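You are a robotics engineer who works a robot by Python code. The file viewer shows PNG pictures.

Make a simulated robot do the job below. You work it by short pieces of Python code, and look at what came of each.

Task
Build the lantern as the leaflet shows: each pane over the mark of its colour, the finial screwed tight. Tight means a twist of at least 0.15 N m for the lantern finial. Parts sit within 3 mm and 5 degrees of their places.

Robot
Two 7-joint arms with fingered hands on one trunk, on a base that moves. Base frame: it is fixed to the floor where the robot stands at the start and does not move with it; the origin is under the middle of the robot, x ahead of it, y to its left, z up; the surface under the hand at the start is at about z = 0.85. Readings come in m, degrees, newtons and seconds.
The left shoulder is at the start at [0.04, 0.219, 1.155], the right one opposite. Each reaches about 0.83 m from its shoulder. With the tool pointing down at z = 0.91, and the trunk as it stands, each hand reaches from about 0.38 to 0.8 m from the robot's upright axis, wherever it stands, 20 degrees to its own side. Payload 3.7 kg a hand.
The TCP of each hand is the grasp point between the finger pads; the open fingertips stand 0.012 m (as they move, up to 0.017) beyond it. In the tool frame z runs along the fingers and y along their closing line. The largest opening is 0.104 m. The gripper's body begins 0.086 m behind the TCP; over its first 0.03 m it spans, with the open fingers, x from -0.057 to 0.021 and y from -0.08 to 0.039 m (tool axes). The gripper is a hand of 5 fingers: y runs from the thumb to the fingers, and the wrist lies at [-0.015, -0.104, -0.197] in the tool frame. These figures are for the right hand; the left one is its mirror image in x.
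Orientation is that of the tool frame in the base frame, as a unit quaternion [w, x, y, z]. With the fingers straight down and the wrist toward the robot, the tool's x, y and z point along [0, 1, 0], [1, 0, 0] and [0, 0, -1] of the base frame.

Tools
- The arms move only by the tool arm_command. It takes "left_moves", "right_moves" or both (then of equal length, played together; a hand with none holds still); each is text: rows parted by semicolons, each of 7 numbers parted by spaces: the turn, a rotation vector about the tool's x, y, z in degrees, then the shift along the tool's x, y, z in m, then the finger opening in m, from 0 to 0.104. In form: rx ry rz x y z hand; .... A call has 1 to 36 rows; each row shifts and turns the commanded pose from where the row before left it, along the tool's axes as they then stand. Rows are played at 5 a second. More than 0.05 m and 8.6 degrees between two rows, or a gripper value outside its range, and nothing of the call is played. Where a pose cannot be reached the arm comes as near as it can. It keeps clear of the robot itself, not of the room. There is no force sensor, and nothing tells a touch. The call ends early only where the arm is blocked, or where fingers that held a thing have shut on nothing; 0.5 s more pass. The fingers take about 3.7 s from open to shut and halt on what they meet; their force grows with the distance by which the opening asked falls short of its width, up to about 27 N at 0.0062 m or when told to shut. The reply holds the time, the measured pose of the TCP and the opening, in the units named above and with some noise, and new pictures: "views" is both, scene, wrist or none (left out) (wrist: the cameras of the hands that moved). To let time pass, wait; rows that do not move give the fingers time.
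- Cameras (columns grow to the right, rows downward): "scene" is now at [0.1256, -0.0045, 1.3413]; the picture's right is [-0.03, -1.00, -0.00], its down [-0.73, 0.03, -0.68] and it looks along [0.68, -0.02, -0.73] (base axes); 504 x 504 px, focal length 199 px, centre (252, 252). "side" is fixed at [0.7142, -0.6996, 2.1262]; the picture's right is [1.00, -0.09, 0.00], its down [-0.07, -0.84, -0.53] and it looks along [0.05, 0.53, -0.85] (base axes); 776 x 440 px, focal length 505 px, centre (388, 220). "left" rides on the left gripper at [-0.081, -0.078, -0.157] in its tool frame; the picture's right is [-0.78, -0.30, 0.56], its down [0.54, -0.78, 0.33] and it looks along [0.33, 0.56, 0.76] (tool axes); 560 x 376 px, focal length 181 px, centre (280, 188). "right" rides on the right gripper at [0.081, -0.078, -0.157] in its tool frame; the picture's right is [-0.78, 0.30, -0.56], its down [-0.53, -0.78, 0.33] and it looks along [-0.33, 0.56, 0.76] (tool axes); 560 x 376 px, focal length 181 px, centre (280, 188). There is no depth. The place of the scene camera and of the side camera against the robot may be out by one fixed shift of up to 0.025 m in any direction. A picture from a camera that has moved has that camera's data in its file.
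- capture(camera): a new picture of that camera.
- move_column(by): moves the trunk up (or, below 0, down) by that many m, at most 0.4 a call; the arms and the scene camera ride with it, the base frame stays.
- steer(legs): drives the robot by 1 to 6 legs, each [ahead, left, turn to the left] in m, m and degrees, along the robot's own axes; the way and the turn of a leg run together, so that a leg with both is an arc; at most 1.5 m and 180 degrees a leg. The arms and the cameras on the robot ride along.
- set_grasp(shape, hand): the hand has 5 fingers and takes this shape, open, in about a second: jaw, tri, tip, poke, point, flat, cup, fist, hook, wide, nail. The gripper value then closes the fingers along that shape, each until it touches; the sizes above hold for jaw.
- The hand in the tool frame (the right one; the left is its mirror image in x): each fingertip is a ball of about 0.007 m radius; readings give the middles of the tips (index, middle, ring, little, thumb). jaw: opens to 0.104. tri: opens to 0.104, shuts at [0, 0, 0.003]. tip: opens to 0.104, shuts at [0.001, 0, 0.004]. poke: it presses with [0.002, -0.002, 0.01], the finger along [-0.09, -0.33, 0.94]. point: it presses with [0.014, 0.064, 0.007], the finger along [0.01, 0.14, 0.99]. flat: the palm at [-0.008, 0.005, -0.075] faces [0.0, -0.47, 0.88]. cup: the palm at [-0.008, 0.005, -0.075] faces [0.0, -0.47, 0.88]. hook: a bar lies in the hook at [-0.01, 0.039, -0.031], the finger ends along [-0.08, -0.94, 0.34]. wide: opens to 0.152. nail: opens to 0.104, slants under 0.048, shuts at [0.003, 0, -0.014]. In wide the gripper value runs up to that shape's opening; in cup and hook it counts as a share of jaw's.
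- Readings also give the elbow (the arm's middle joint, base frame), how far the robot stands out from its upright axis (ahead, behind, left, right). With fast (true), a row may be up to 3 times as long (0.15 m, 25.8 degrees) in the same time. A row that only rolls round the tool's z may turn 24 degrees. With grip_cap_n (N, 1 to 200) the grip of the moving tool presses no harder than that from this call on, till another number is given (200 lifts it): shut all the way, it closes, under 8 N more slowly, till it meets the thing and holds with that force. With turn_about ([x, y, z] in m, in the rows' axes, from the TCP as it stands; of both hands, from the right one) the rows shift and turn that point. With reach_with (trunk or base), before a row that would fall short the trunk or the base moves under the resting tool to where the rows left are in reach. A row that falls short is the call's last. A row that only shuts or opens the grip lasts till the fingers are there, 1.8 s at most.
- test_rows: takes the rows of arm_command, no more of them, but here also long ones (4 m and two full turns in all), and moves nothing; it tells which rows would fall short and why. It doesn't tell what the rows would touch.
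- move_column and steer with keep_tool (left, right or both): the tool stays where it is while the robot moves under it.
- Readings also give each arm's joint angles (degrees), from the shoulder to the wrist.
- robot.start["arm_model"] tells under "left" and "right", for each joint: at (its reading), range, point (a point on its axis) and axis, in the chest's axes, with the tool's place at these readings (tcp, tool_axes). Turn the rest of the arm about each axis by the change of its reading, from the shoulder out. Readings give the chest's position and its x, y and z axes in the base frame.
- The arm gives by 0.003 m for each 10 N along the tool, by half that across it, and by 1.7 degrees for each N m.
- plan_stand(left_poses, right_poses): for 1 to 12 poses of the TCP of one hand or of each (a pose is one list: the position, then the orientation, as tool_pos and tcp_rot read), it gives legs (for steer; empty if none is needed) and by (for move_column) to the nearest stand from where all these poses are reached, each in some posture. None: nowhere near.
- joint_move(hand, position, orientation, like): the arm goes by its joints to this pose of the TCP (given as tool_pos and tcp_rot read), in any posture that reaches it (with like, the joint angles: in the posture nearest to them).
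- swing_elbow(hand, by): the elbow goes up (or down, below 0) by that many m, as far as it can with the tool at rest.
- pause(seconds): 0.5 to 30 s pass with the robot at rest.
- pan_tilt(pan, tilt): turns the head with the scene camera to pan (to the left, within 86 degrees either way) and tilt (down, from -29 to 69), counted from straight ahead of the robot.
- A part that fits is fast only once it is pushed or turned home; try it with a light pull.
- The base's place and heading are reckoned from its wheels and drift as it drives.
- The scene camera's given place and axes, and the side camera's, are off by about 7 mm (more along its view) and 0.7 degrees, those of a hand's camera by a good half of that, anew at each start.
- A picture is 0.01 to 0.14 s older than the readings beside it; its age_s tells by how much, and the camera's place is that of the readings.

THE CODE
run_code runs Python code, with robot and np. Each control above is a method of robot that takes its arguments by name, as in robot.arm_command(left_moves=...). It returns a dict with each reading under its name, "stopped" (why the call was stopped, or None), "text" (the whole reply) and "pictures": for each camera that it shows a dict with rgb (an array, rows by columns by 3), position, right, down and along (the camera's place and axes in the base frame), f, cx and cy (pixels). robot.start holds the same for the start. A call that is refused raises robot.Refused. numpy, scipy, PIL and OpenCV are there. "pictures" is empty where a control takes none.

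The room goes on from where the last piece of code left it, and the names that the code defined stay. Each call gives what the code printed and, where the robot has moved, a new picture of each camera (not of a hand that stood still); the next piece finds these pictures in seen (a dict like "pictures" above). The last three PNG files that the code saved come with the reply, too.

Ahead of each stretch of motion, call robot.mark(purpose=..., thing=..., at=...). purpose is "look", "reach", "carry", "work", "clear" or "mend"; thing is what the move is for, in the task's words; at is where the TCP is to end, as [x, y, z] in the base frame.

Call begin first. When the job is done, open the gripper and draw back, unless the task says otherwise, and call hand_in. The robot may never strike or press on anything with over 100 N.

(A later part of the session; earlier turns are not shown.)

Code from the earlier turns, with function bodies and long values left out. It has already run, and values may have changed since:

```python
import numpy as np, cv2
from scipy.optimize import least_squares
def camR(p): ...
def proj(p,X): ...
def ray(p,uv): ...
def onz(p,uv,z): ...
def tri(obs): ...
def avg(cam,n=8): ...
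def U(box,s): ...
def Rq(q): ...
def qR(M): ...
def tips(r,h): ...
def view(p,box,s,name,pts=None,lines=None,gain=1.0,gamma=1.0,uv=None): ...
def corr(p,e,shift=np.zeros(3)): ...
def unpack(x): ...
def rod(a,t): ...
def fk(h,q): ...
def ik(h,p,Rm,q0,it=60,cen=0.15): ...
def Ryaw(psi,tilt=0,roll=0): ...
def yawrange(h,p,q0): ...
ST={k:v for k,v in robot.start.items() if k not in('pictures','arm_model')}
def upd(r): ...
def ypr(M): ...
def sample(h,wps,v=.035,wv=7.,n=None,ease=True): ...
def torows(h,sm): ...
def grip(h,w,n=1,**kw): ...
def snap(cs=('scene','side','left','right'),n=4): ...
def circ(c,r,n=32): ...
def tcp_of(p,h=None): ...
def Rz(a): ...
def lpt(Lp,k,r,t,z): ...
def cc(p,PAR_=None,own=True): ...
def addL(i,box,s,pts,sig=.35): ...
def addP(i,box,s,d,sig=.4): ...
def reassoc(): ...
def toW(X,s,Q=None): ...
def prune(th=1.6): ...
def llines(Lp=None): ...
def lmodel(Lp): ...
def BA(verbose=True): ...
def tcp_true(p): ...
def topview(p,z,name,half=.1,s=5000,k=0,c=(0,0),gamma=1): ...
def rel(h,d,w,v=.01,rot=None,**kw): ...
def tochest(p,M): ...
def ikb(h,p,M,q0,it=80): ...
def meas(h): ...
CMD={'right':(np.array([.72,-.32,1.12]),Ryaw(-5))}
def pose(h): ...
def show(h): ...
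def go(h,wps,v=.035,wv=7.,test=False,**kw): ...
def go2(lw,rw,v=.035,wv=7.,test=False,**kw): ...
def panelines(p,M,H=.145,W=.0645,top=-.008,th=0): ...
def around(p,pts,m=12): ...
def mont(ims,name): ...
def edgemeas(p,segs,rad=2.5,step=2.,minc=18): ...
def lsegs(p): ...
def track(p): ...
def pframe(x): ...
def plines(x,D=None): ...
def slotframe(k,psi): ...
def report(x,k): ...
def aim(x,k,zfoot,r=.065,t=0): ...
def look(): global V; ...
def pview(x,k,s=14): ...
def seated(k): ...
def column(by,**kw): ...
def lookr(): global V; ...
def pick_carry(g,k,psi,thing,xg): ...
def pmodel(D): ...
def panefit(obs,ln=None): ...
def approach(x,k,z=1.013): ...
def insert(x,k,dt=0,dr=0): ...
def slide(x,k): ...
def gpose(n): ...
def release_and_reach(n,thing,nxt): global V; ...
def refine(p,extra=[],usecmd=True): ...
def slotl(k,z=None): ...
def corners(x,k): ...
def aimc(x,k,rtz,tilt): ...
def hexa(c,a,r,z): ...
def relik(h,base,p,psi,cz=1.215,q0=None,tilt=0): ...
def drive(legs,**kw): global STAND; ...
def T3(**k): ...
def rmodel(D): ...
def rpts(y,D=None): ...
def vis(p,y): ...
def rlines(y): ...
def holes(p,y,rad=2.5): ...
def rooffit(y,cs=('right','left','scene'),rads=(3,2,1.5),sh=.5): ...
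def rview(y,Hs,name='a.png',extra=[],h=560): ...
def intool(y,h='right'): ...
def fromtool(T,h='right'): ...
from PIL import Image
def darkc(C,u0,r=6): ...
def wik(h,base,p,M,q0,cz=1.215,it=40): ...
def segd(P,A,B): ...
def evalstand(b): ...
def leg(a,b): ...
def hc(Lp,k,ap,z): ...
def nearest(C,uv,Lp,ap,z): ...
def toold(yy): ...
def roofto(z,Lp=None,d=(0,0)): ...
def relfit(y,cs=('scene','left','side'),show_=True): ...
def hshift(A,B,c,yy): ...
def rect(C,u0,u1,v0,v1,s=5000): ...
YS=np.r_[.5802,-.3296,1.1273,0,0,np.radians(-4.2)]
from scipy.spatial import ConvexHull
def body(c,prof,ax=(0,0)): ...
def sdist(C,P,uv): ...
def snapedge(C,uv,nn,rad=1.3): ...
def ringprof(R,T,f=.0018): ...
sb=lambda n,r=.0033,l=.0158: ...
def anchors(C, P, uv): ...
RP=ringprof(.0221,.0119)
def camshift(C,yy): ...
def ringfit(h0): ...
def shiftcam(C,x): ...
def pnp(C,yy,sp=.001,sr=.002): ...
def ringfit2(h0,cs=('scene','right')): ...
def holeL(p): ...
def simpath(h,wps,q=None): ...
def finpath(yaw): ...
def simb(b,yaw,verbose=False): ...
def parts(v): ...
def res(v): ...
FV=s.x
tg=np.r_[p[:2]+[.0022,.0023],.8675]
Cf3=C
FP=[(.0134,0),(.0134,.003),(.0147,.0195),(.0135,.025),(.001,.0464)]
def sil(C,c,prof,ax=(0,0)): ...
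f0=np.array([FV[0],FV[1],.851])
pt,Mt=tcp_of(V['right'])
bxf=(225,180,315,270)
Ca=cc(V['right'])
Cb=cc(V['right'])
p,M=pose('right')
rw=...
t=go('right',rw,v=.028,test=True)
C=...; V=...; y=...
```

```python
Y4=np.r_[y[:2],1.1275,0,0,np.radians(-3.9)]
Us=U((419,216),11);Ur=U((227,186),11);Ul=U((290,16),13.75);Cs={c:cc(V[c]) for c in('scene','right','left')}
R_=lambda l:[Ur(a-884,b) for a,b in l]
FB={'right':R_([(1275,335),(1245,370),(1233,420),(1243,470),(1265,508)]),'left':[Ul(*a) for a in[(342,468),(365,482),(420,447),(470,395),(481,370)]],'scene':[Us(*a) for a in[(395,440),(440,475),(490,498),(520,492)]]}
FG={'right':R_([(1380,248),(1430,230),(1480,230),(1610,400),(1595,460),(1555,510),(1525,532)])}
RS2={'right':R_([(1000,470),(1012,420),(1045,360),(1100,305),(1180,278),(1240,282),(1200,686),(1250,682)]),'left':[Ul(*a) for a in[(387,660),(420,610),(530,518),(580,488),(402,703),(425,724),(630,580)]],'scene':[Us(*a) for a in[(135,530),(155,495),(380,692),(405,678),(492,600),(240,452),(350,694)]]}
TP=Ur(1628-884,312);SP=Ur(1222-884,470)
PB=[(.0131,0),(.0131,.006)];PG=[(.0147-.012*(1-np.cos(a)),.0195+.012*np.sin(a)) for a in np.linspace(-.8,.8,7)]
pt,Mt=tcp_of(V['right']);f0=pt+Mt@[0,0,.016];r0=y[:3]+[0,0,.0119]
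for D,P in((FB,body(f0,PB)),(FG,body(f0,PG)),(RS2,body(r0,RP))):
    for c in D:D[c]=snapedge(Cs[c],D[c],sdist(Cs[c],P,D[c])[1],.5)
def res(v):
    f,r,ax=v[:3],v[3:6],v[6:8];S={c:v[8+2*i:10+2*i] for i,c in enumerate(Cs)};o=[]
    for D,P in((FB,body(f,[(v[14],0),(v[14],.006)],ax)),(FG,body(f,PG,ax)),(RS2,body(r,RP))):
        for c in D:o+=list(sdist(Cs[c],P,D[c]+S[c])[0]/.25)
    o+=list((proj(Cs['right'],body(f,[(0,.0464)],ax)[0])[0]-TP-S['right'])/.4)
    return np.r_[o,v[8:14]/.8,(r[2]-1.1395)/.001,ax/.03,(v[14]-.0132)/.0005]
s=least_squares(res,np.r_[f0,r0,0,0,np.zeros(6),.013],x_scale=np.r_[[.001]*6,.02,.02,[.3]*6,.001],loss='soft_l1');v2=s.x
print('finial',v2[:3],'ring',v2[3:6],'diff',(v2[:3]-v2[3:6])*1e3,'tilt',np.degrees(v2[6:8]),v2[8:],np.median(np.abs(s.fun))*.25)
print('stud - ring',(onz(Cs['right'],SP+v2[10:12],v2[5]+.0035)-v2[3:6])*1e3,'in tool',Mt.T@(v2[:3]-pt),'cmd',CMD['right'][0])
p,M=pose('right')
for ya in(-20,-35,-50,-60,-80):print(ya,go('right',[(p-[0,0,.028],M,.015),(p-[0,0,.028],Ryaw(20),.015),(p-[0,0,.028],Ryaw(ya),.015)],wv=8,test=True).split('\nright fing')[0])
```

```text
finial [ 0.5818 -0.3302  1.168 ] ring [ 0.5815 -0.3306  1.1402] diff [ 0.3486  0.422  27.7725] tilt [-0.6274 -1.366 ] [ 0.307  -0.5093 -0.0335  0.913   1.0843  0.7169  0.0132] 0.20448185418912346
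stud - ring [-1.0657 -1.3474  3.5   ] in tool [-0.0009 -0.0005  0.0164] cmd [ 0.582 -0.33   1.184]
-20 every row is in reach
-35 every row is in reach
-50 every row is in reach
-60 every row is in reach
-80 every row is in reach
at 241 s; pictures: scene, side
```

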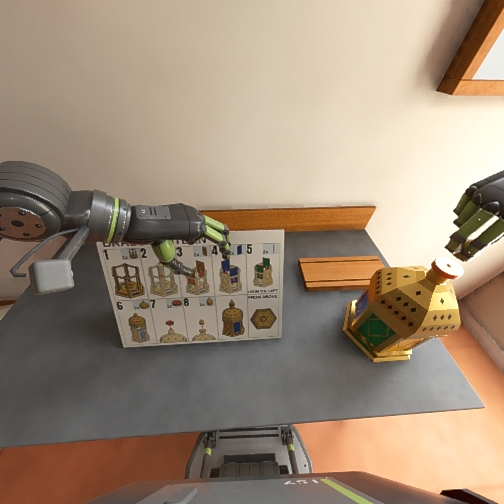

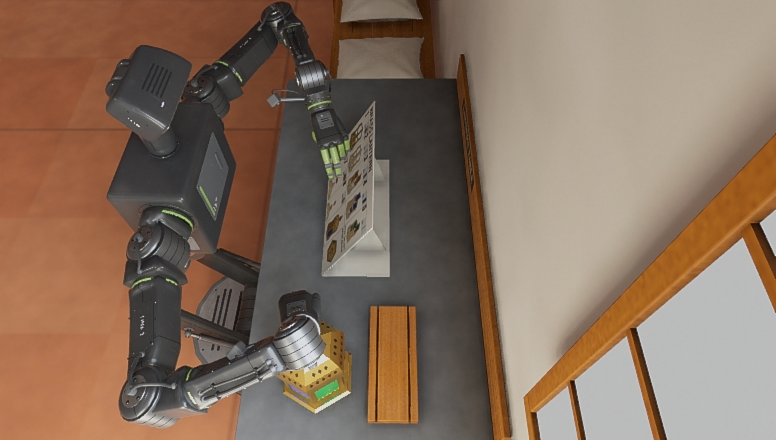

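```python
FT=np.array([-.0007,-.0004,.0164])
def handrel(p=None,yy=None,pr=True):
    p=V['right'] if p is None else p;yy=Y4 if yy is None else yy;C=cc(p);Q,x,n=pnp(C,yy,.002,.002);pt,Mt=tcp_of(p)
    R_=camR(Q).T@camR(C);pt2=Q['position']+R_@(pt-C['position']);M2=R_@Mt
    d=(pt2+M2@FT-yy[:3]-[0,0,.012])*1e3
    if pr:print('finial foot - ring top mm',np.round(d,2),'yaw',np.round(ypr(M2),2),n,x)
    return d
d0=handrel();Vf0=V
C=Cs['right'];a=view(C,(246,217,270,241),26,None,lines=[circ(v2[3:6]+[0,0,.0035],.003),circ(v2[3:6],.004)])
rel('right',[-.0005,-.0006,-.0215],.015,v=.006)
V=snap();handrel()
def lookf(name='a.png',ex=[]):
    ims=[]
    for c,m in(('scene',32),('right',36),('left',24)):
        C=cc(V[c]);bx=around(C,[Y4[:3]+[0,0,.024]],m);ims.append(view(C,bx,312/m,None,gamma=.8))
    mont(ims+ex,name)
lookf('b.png');Image.fromarray(a).save('c.png')
```

```text
finial foot - ring top mm [ 0.18  0.02 27.42] yaw [99.87  0.02 -0.  ] 33 [ 0.4 -0.  -0.9 -0.7  1.  -0.9]
right [ 0.5814 -0.331   1.1621] err mm [-0.1 -0.4 -0.4] ypr [99.86  0.16 -0.01] w 0.0249 q [113.0, 77.1, -90.9, 93.2, 135.3, -106.1, -76.1] t 242.8
finial foot - ring top mm [-0.2  -0.33  5.7 ] yaw [99.78  0.13  0.04] 31 [-0.3  0.5 -0.5  0.3  0.9 -1.3]
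at 243 s; pictures: scene, right, side, b.png, c.png
```

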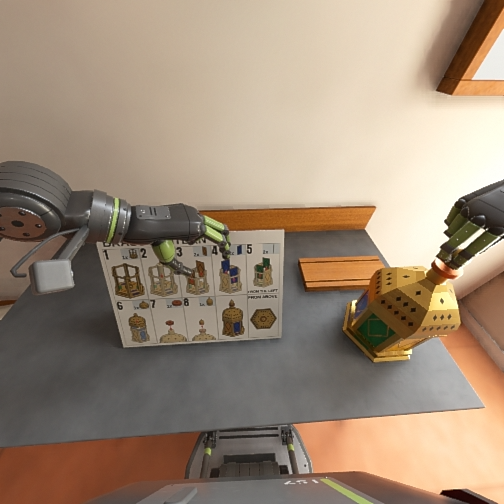

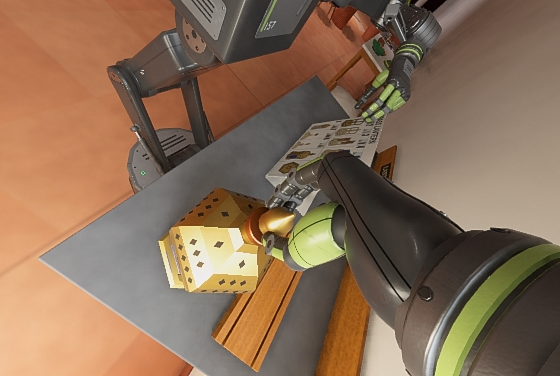

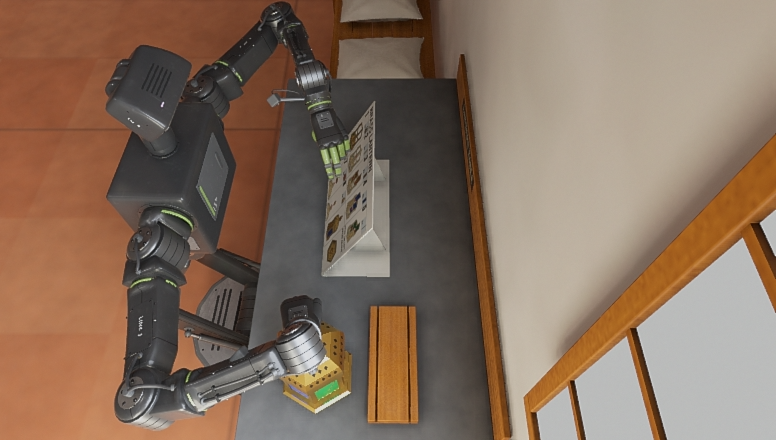

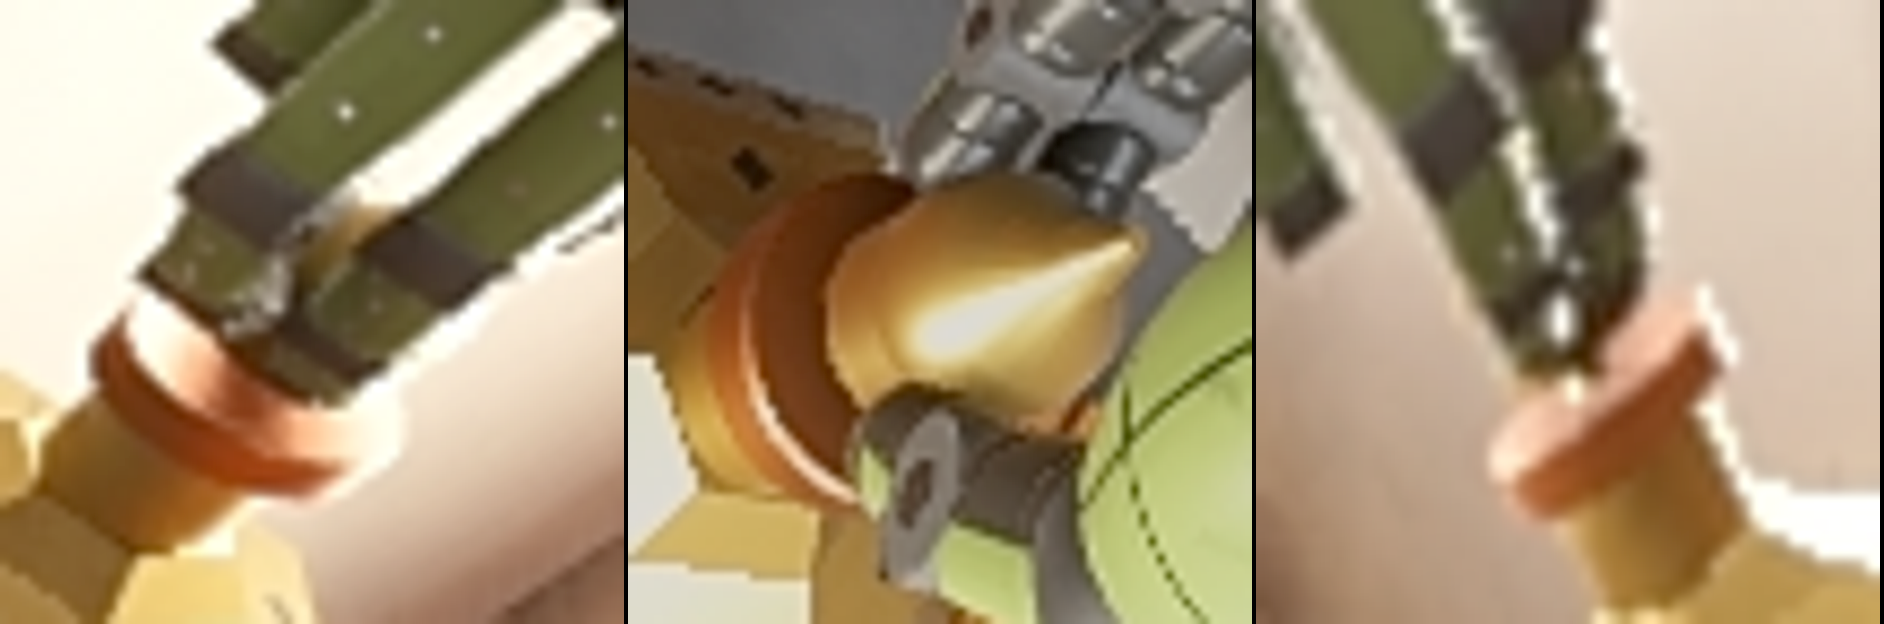

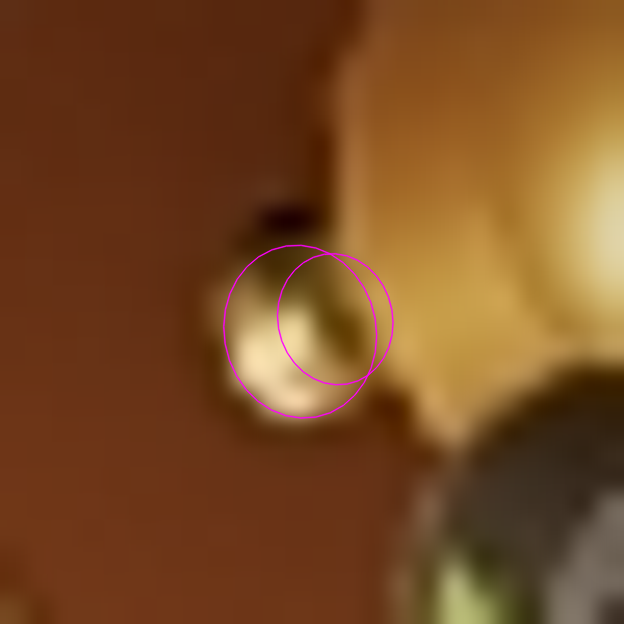

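```python
rel('right',[0,0,-.0045],.015,v=.0015)
V=snap();handrel();lookf('a.png');Vs0=V
```

```text
right [ 0.5807 -0.3305  1.1586] err mm [-0.8  0.1  0.6] ypr [99.86 -0.15 -0.11] w 0.0244 q [112.5, 77.3, -90.9, 93.4, 135.2, -105.7, -76.5] t 244.2
finial foot - ring top mm [ 0.24 -0.82  2.64] yaw [99.86 -0.13 -0.05] 30 [-0.  -0.3 -0.1 -0.6  0.8  0. ]
at 244 s; pictures: scene, right, side, a.png
```

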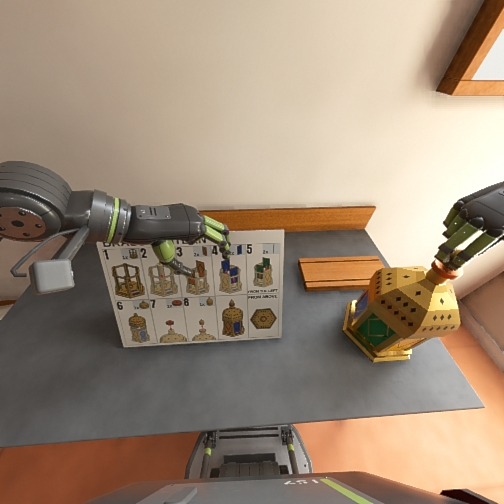

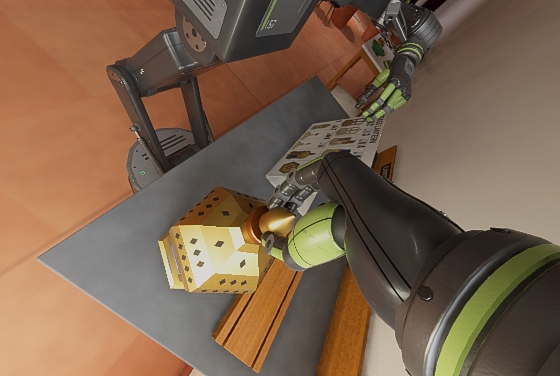

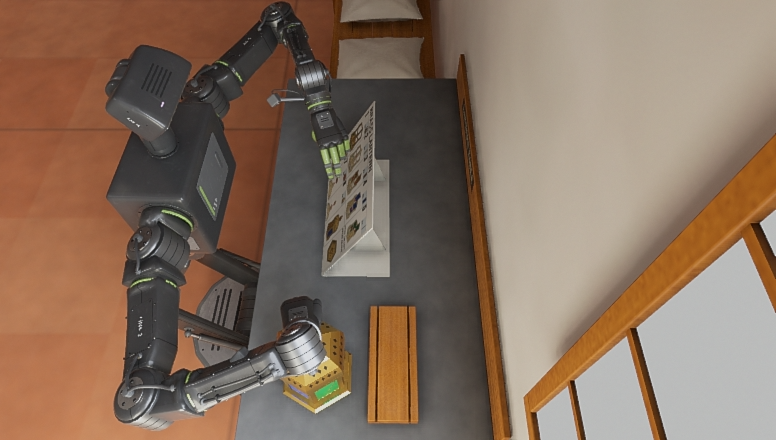

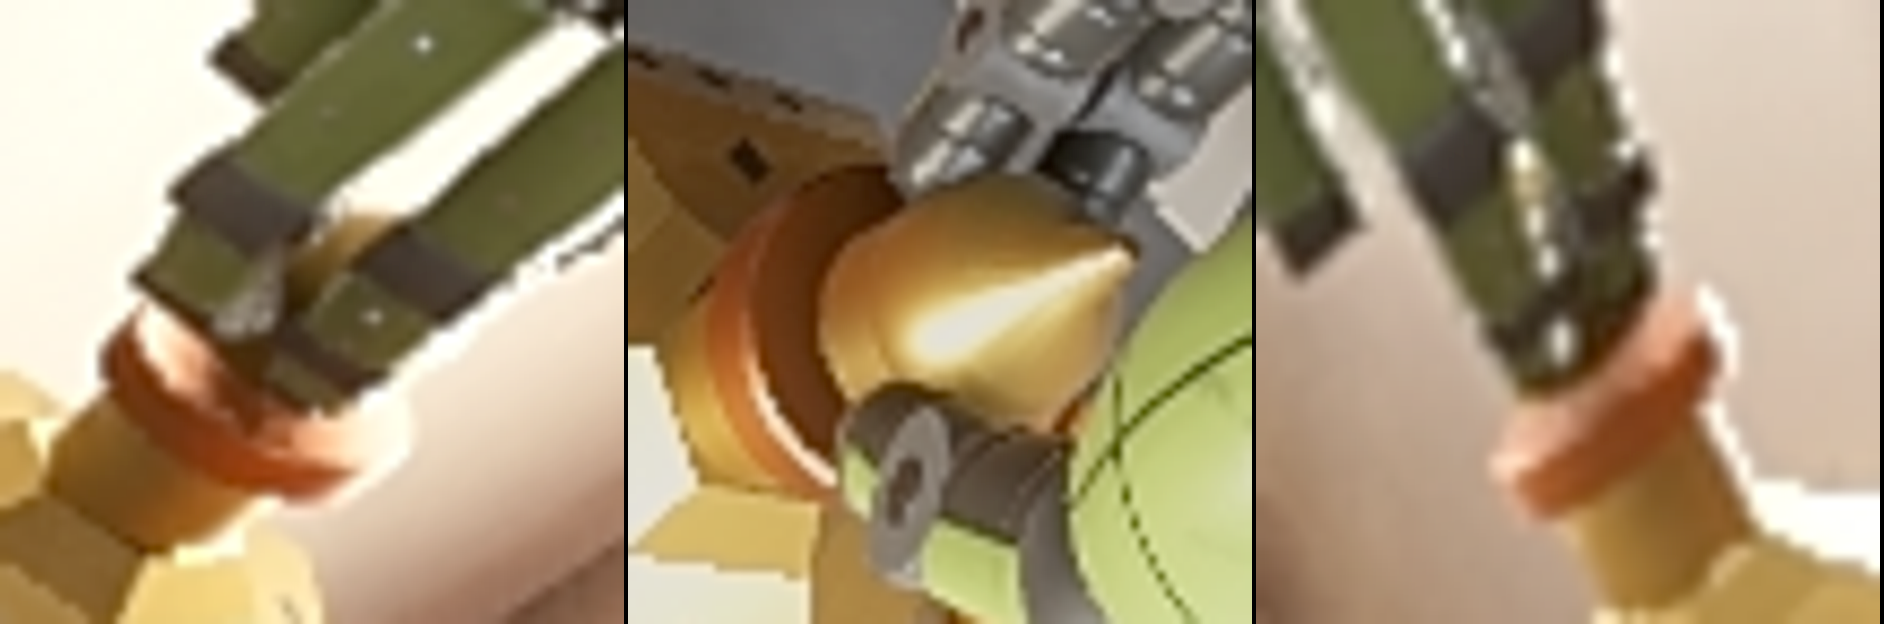

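```python
robot.mark(purpose='work',thing='finial',at=[.5815,-.3305,1.156])
p,M=pose('right');FO=np.array([-.0004,-.0004,0]);AX=p+M@FO
def spath(y1,z1,w,step=20):
    p,M=pose('right');y0=ypr(M)[0];n=max(1,int(np.ceil(abs(y1-y0)/step)))
    return [(np.r_[AX[:2],p[2]+(z1-p[2])*f]-Ryaw(y0+(y1-y0)*f)@FO,Ryaw(y0+(y1-y0)*f),w) for f in np.arange(1,n+1)/n]
def lantern(cs=('scene','left')):
    yy,_=rooffit(Y4.copy(),cs);return yy
lantern()
go('right',spath(40,1.1572,.015),wv=5)
V=snap();handrel();lantern();lookf('b.png');print(ST['right_fingertips'])
```

```text
roof [ 0.5821 -0.3293  1.1288] ypr [-4.0686 -0.1398  0.4044] {'scene': 27, 'left': 18} mad 0.06896590248316224 shifts [ 0.007   1.3512 -0.4436  0.1027]
right [ 0.5803 -0.3302  1.1576] err mm [-1.7  0.1  0.4] ypr [39.84 -0.09  0.17] w 0.0243 q [113.3, 93.7, -84.1, 114.4, 115.3, -82.4, -20.4] t 247.4
finial foot - ring top mm [-1.08 -0.61  2.5 ] yaw [39.83 -0.06  0.2 ] 29 [ 0.3  0.4  0.5  0.1  0.8 -0.2]
roof [ 0.5812 -0.3299  1.1272] ypr [-4.1731 -0.0152  0.4541] {'scene': 29, 'left': 18} mad 0.0560385295896037 shifts [ 0.0869  0.486  -0.6359  0.455 ]
[[0.0092, 0.0173, 0.0034], [-0.0099, 0.0195, 0.0033], [-0.0256, -0.0038, -0.065], [-0.0371, -0.0057, -0.0697], [0.0003, -0.0181, 0.0018]]
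at 247 s; pictures: scene, right, side, b.png
```

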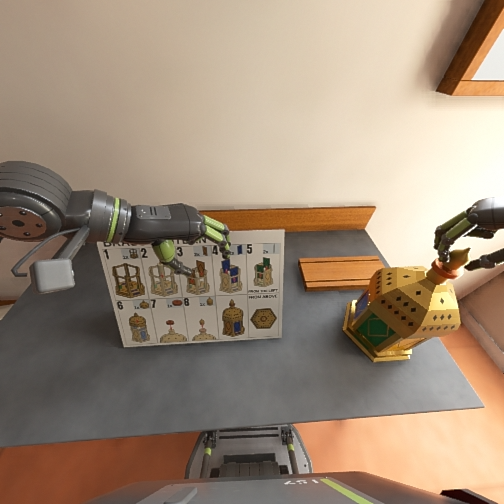

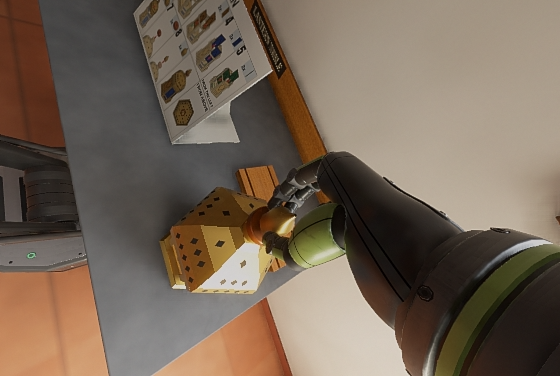

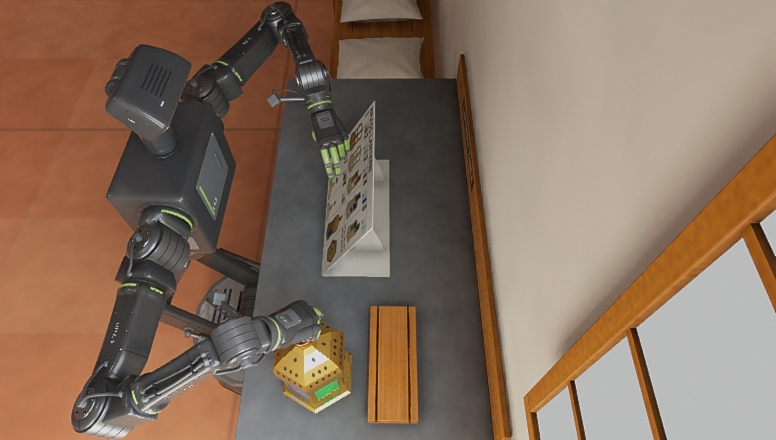

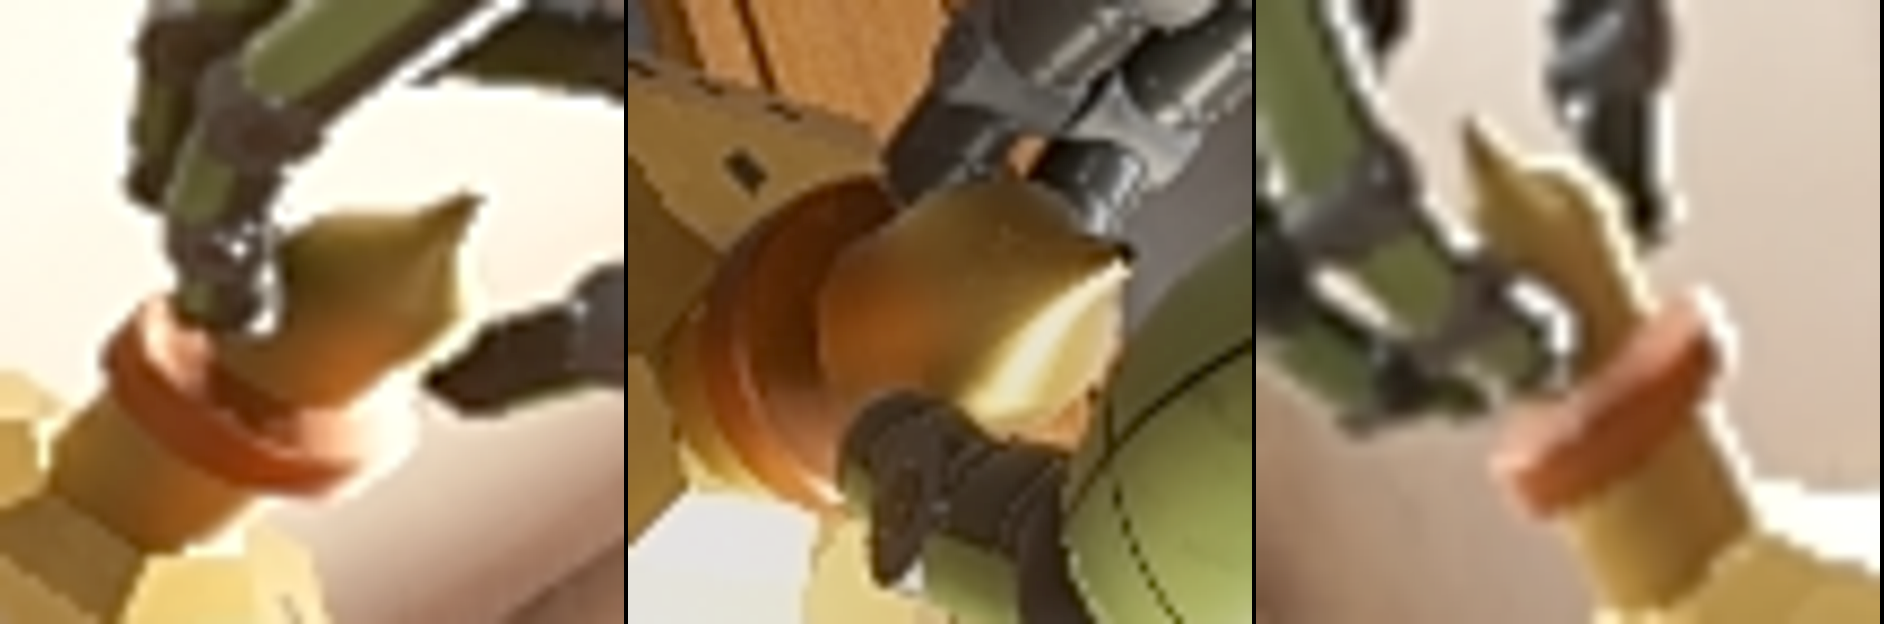

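```python
Vs1=V
AX[:2]+=[.0006,.0002]
sp=spath(-50,1.1564,.015);t=go('right',sp,wv=5,test=True);print(t.split('\n')[0])
if t.startswith('every'):go('right',sp,wv=5)
V=snap();handrel();lantern();lookf('c.png');print(ST['right_fingertips'],ST['right_elbow'],ST['chest position']);Vs2=V
```

```text
every row is in reach
right [ 0.5824 -0.3298  1.1573] err mm [-0.7  1.   0.9] ypr [-50.14   0.04   0.3 ] w 0.025 q [114.2, 81.0, -81.6, 134.5, 76.8, -112.5, 87.6] t 251.8
finial foot - ring top mm [-0.49  0.48  1.81] yaw [-49.69   0.05   0.28] 26 [ 0.3 -0.  -0.3 -0.1  0.4  7.8]
roof [ 0.5812 -0.3311  1.1271] ypr [-4.4674  0.0496  0.3418] {'scene': 29, 'left': 18} mad 0.06501959941962474 shifts [ 0.0167  0.4012 -0.2625  0.4509]
[[0.0075, 0.0168, 0.0036], [-0.0081, 0.0181, 0.003], [-0.0256, -0.0038, -0.065], [-0.0371, -0.0057, -0.0697], [0.0003, -0.0181, 0.0018]] [0.3181, -0.4622, 1.2482] [0.2786, 0.0727, 1.2176]
at 252 s; pictures: scene, right, side, c.png
```

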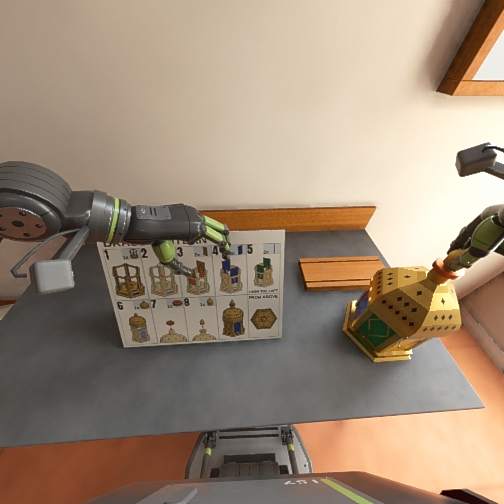

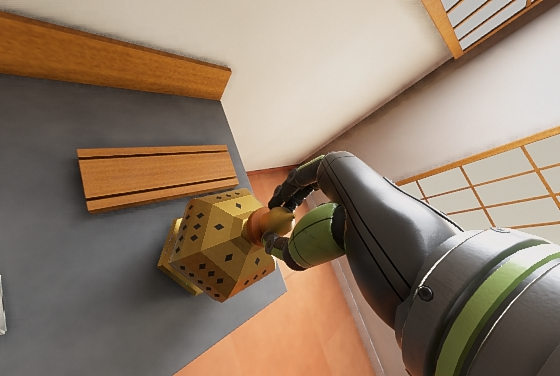

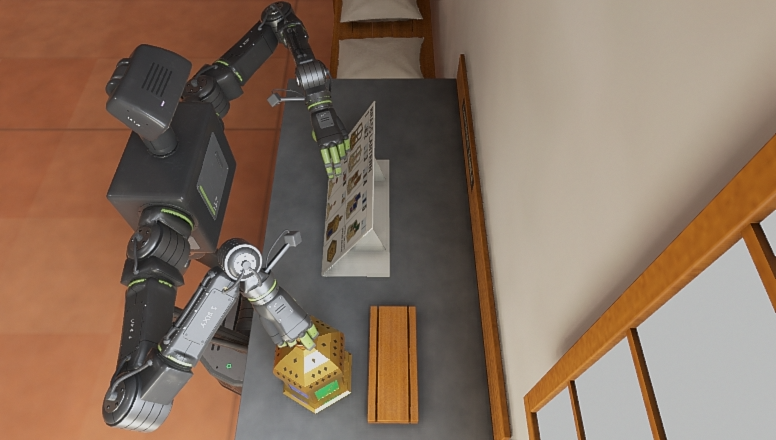

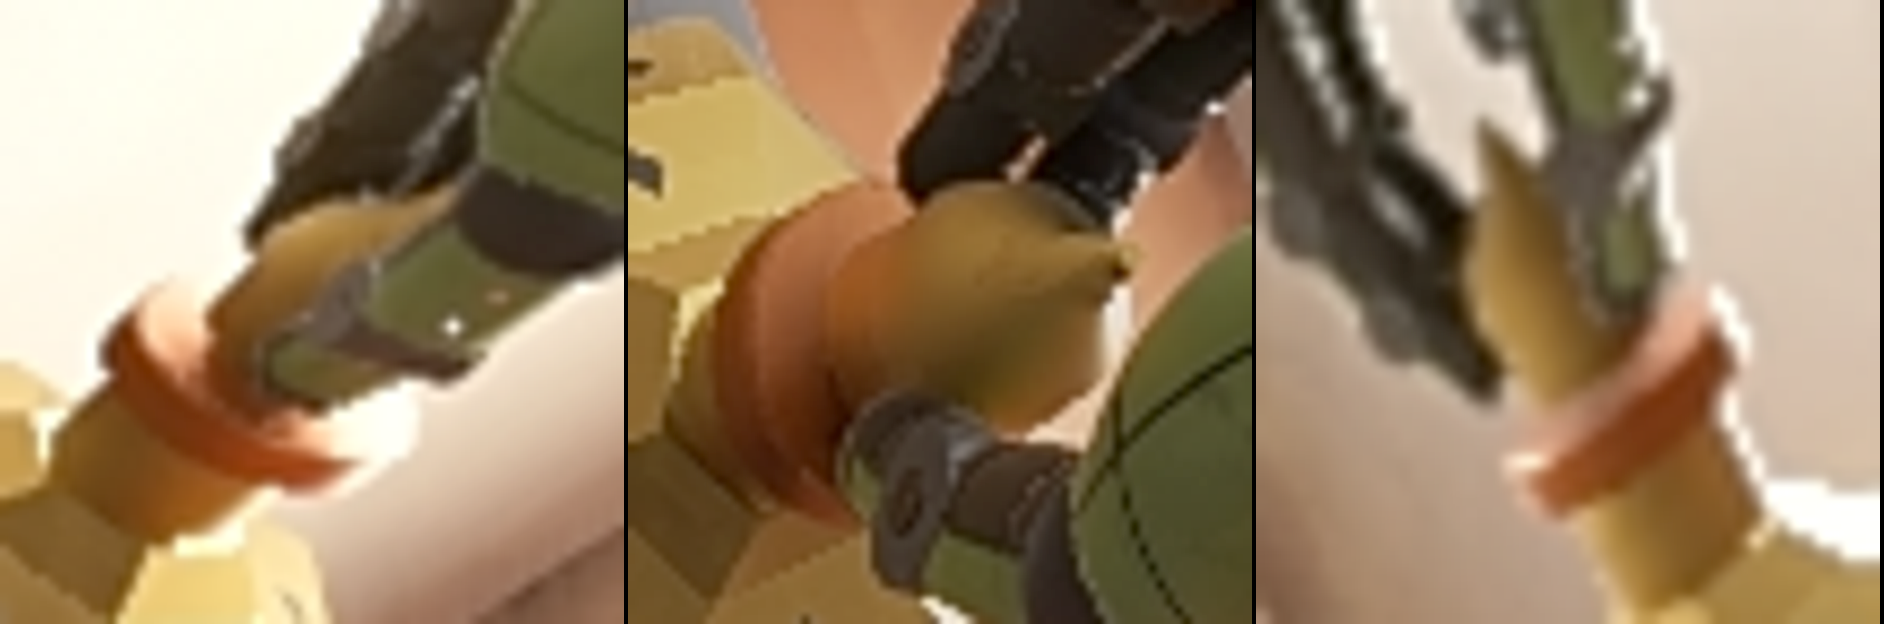

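```python
def back(z,ya=100):
    grip('right',.042)
    go('right',spath(ya,z,.042),wv=8)
back(1.157)
V=snap();yl=lantern();Y4[:2]=yl[:2];Y4[5]=yl[5];d=handrel();lookf('a.png');Vs3=V
```

```text
right [ 0.5817 -0.3324  1.1558] err mm [-1.4 -1.7 -0.6] ypr [-50.04   0.07   0.31] w 0.0414 q [114.1, 81.1, -81.7, 134.5, 76.7, -112.4, 87.4] t 253.3
[[0.008, 0.0279, 0.0048], [-0.008, 0.0271, 0.0041], [-0.025, -0.0066, -0.0568], [-0.0366, -0.0079, -0.0614], [-0.0008, -0.0298, 0.0033]]
right [ 0.58   -0.33    1.1558] err mm [-2.1  0.4 -1.2] ypr [99.92 -0.56  0.04] w 0.0414 q [109.7, 77.8, -88.3, 93.9, 134.9, -105.6, -76.5] t 257.9
roof [ 0.5815 -0.3315  1.1274] ypr [-4.4545 -0.0713  0.42  ] {'scene': 29, 'left': 18} mad 0.056034765616486584 shifts [-0.0888  0.6456 -0.5913 -0.0509]
finial foot - ring top mm [-0.59  1.97  0.33] yaw [99.76 -0.56  0.06] 32 [-0.   0.5  1.  -0.1  0.3 -2.7]
at 258 s; pictures: scene, right, side, a.png
```

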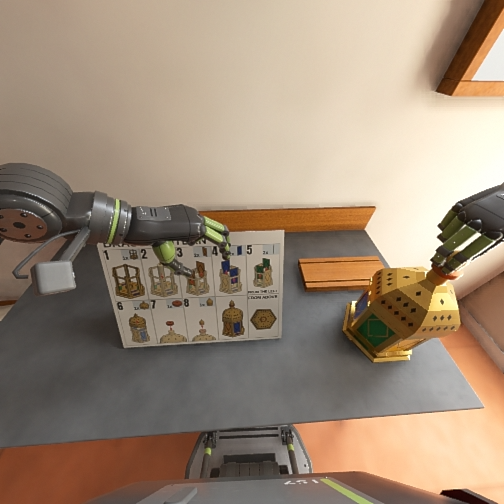

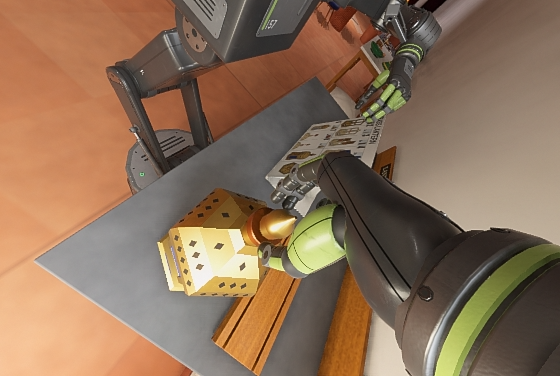

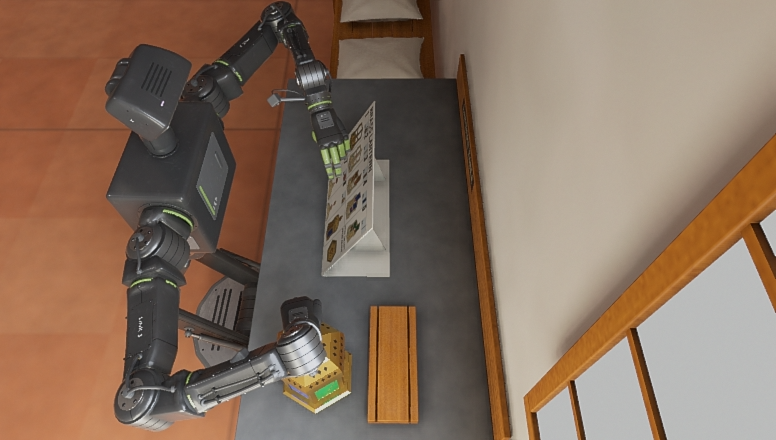

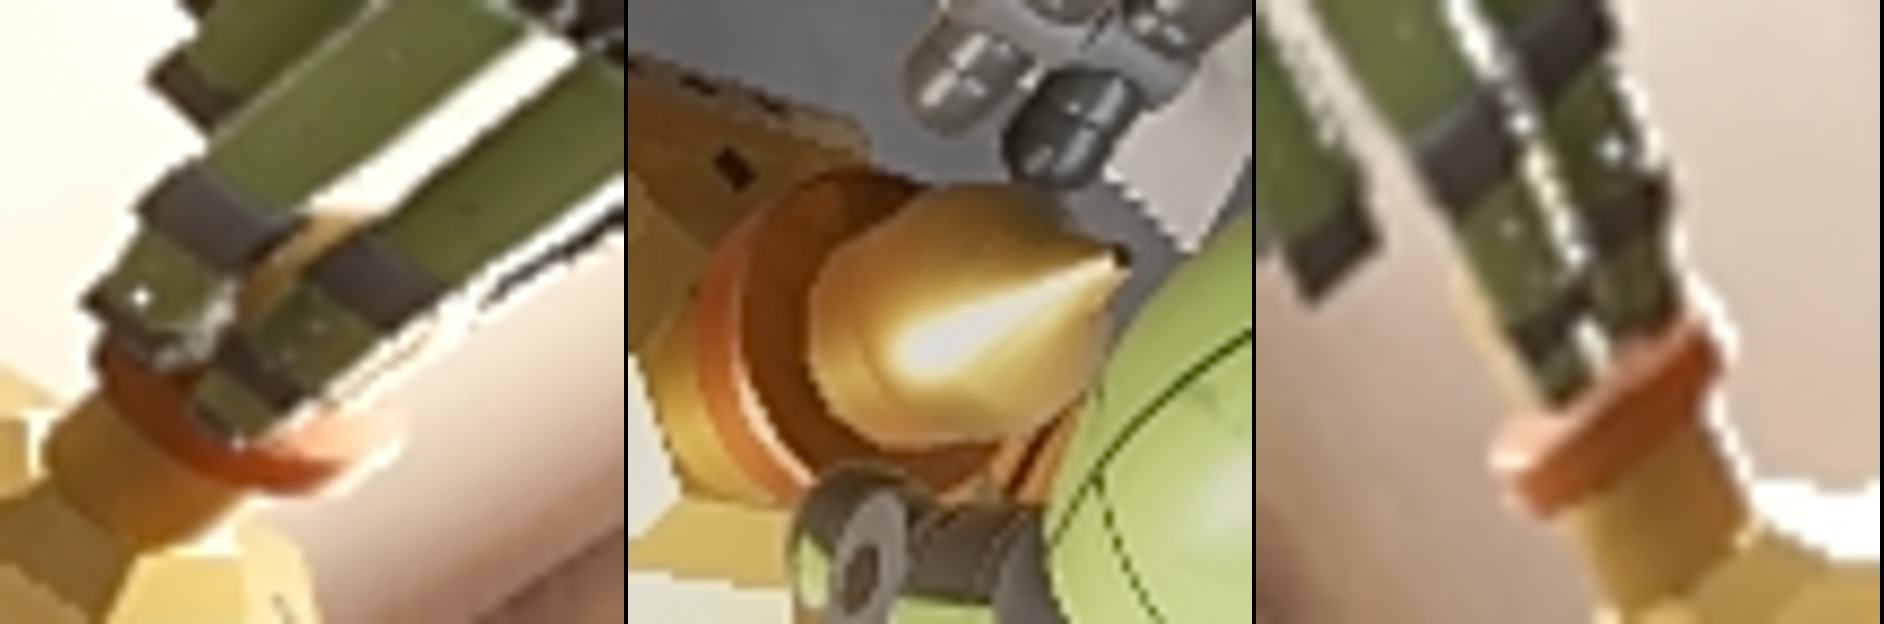

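```python
AB=anchors(Cs['right'],body(v2[:3],[(.0132,0),(.0132,.006)]),FB['right']+v2[10:12]);M0=tcp_of(Vf0['right'])[1]
def gap(p,yy=None):
    yy=Y4 if yy is None else yy;Q,x,n=pnp(cc(p),yy,.003,.004);f=yy[:3]+[0,0,.0135];M=tcp_of(p)[1];A=(AB-v2[:3])@M0@M.T;pb=[(.0132,0),(.0132,.006)]
    for rad in(1.2,.8):
        u=proj(Q,A+f);u=snapedge(Q,u,sdist(Q,body(f,pb),u)[1],rad)
        f=f+[0,0,least_squares(lambda z:sdist(Q,body(f+[0,0,z[0]*1e-3],pb),u)[0],[0.01]).x[0]*1e-3]
    return round((f[2]-yy[2]-.012)*1e3,2)
print('gaps',[gap(W['right']) for W in(Vs0,Vs1,Vs2,Vs3)])
CO={100:np.array([.0006,-.0015,0]),-50:np.array([.0007,.0005,0])}
def spath(y1,z1,w,step=15):
    p,M=pose('right');y0=ypr(M)[0];n=max(1,int(np.ceil(abs(y1-y0)/step)));o=[]
    for f in np.arange(1,n+1)/n:
        a=y0+(y1-y0)*f;g=(100-a)/150
        o.append((np.r_[AX[:2],p[2]+(z1-p[2])*f]-Ryaw(a)@FO+CO[100]*(1-g)+CO[-50]*g,Ryaw(a),w))
    return o
def stroke(steps,w=.015,lim=1.5,wv=5):
    global V
    for ya,z in steps:
        r=go('right',spath(ya,z,w),wv=wv);V=snap(('scene','left','right'));yl=lantern();handrel();print('gap',gap(V['right']),ST['right_fingertips'][:2],ST['right_fingertips'][4])
        if r['stopped'] or abs(np.degrees(yl[5]-Y4[5]))>lim or np.linalg.norm(yl[:3]-Y4[:3])>.004 or len(holes(cc(V['scene']),Y4,2.5))<20:print('STOP');return False
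    return True
go('right',spath(100,1.158,.042));grip('right',.015)
stroke([(20,1.1558),(-15,1.1556),(-50,1.1554)]);lookf('b.png')
```

```text
gaps [np.float64(3.25), np.float64(3.8), np.float64(3.3), np.float64(3.08)]
right [ 0.5816 -0.3314  1.157 ] err mm [-1.1  0.5 -1. ] ypr [99.76 -0.49  0.09] w 0.0414 q [109.7, 77.5, -88.2, 93.3, 134.9, -105.9, -76.5] t 258.5
right [ 0.5815 -0.3314  1.1567] err mm [-1.2  0.5 -1.3] ypr [99.77 -0.48  0.11] w 0.0224 q [109.7, 77.6, -88.2, 93.3, 134.9, -105.9, -76.6] t 259.8
[[0.008, 0.0164, 0.0043], [-0.0093, 0.0161, 0.0033], [-0.0235, -0.0065, -0.0614], [-0.0354, -0.0082, -0.0671], [0.0004, -0.018, 0.0017]]
right [ 0.5812 -0.3304  1.1559] err mm [-2.2  0.2  0.1] ypr [19.82 -0.31  0.24] w 0.0205 q [109.9, 96.3, -78.8, 122.1, 104.0, -79.8, 3.0] t 263.8
roof [ 0.5815 -0.3314  1.1274] ypr [-4.675   0.0523  0.4926] {'scene': 29, 'left': 18} mad 0.068676328889687 shifts [-0.0539  0.7136 -0.5414 -0.0372]
finial foot - ring top mm [-0.11  0.07  0.98] yaw [19.81 -0.32  0.22] 25 [-0.1 -0.5  0.5 -0.3 -0.3 -0.2]
gap 3.0 [[0.008, 0.0164, 0.0043], [-0.0079, 0.0168, 0.0042]] [-0.0019, -0.0184, 0.0029]
right [ 0.5826 -0.3301  1.1554] err mm [-1.1  0.3 -0.2] ypr [-15.18  -0.3    0.28] w 0.0205 q [107.8, 92.9, -74.0, 132.5, 84.7, -90.2, 47.1] t 265.8
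roof [ 0.5815 -0.3315  1.1274] ypr [-4.6102  0.0174  0.4892] {'scene': 29, 'left': 18} mad 0.0599273416703876 shifts [-0.0617  0.7341 -0.5176 -0.0142]
finial foot - ring top mm [0.03 0.05 0.59] yaw [-15.26  -0.28   0.3 ] 32 [-0.8 -0.9  1.1  0.5  0.3 -1.4]
gap 2.74 [[0.008, 0.0164, 0.0043], [-0.0079, 0.0168, 0.0042]] [-0.0008, -0.0194, 0.0033]
right [ 0.5813 -0.3293  1.1551] err mm [-2.5  0.9 -0.3] ypr [-49.94   0.05   0.38] w 0.0205 q [106.2, 80.8, -72.8, 135.0, 76.5, -113.9, 87.5] t 267.9
roof [ 0.581  -0.331   1.1274] ypr [-4.5671 -0.0672  0.4164] {'scene': 29, 'left': 18} mad 0.05637789973592788 shifts [-0.0699  0.6689 -0.5317 -0.0823]
finial foot - ring top mm [-1.02  0.14  0.17] yaw [-49.95   0.04   0.37] 26 [ 0.8 -2.2  1.  -0.2 -0.  -0.1]
gap 2.44 [[0.008, 0.017, 0.004], [-0.0088, 0.0168, 0.0034]] [0.0007, -0.0177, 0.0018]
at 268 s; pictures: scene, right, side, b.png
```

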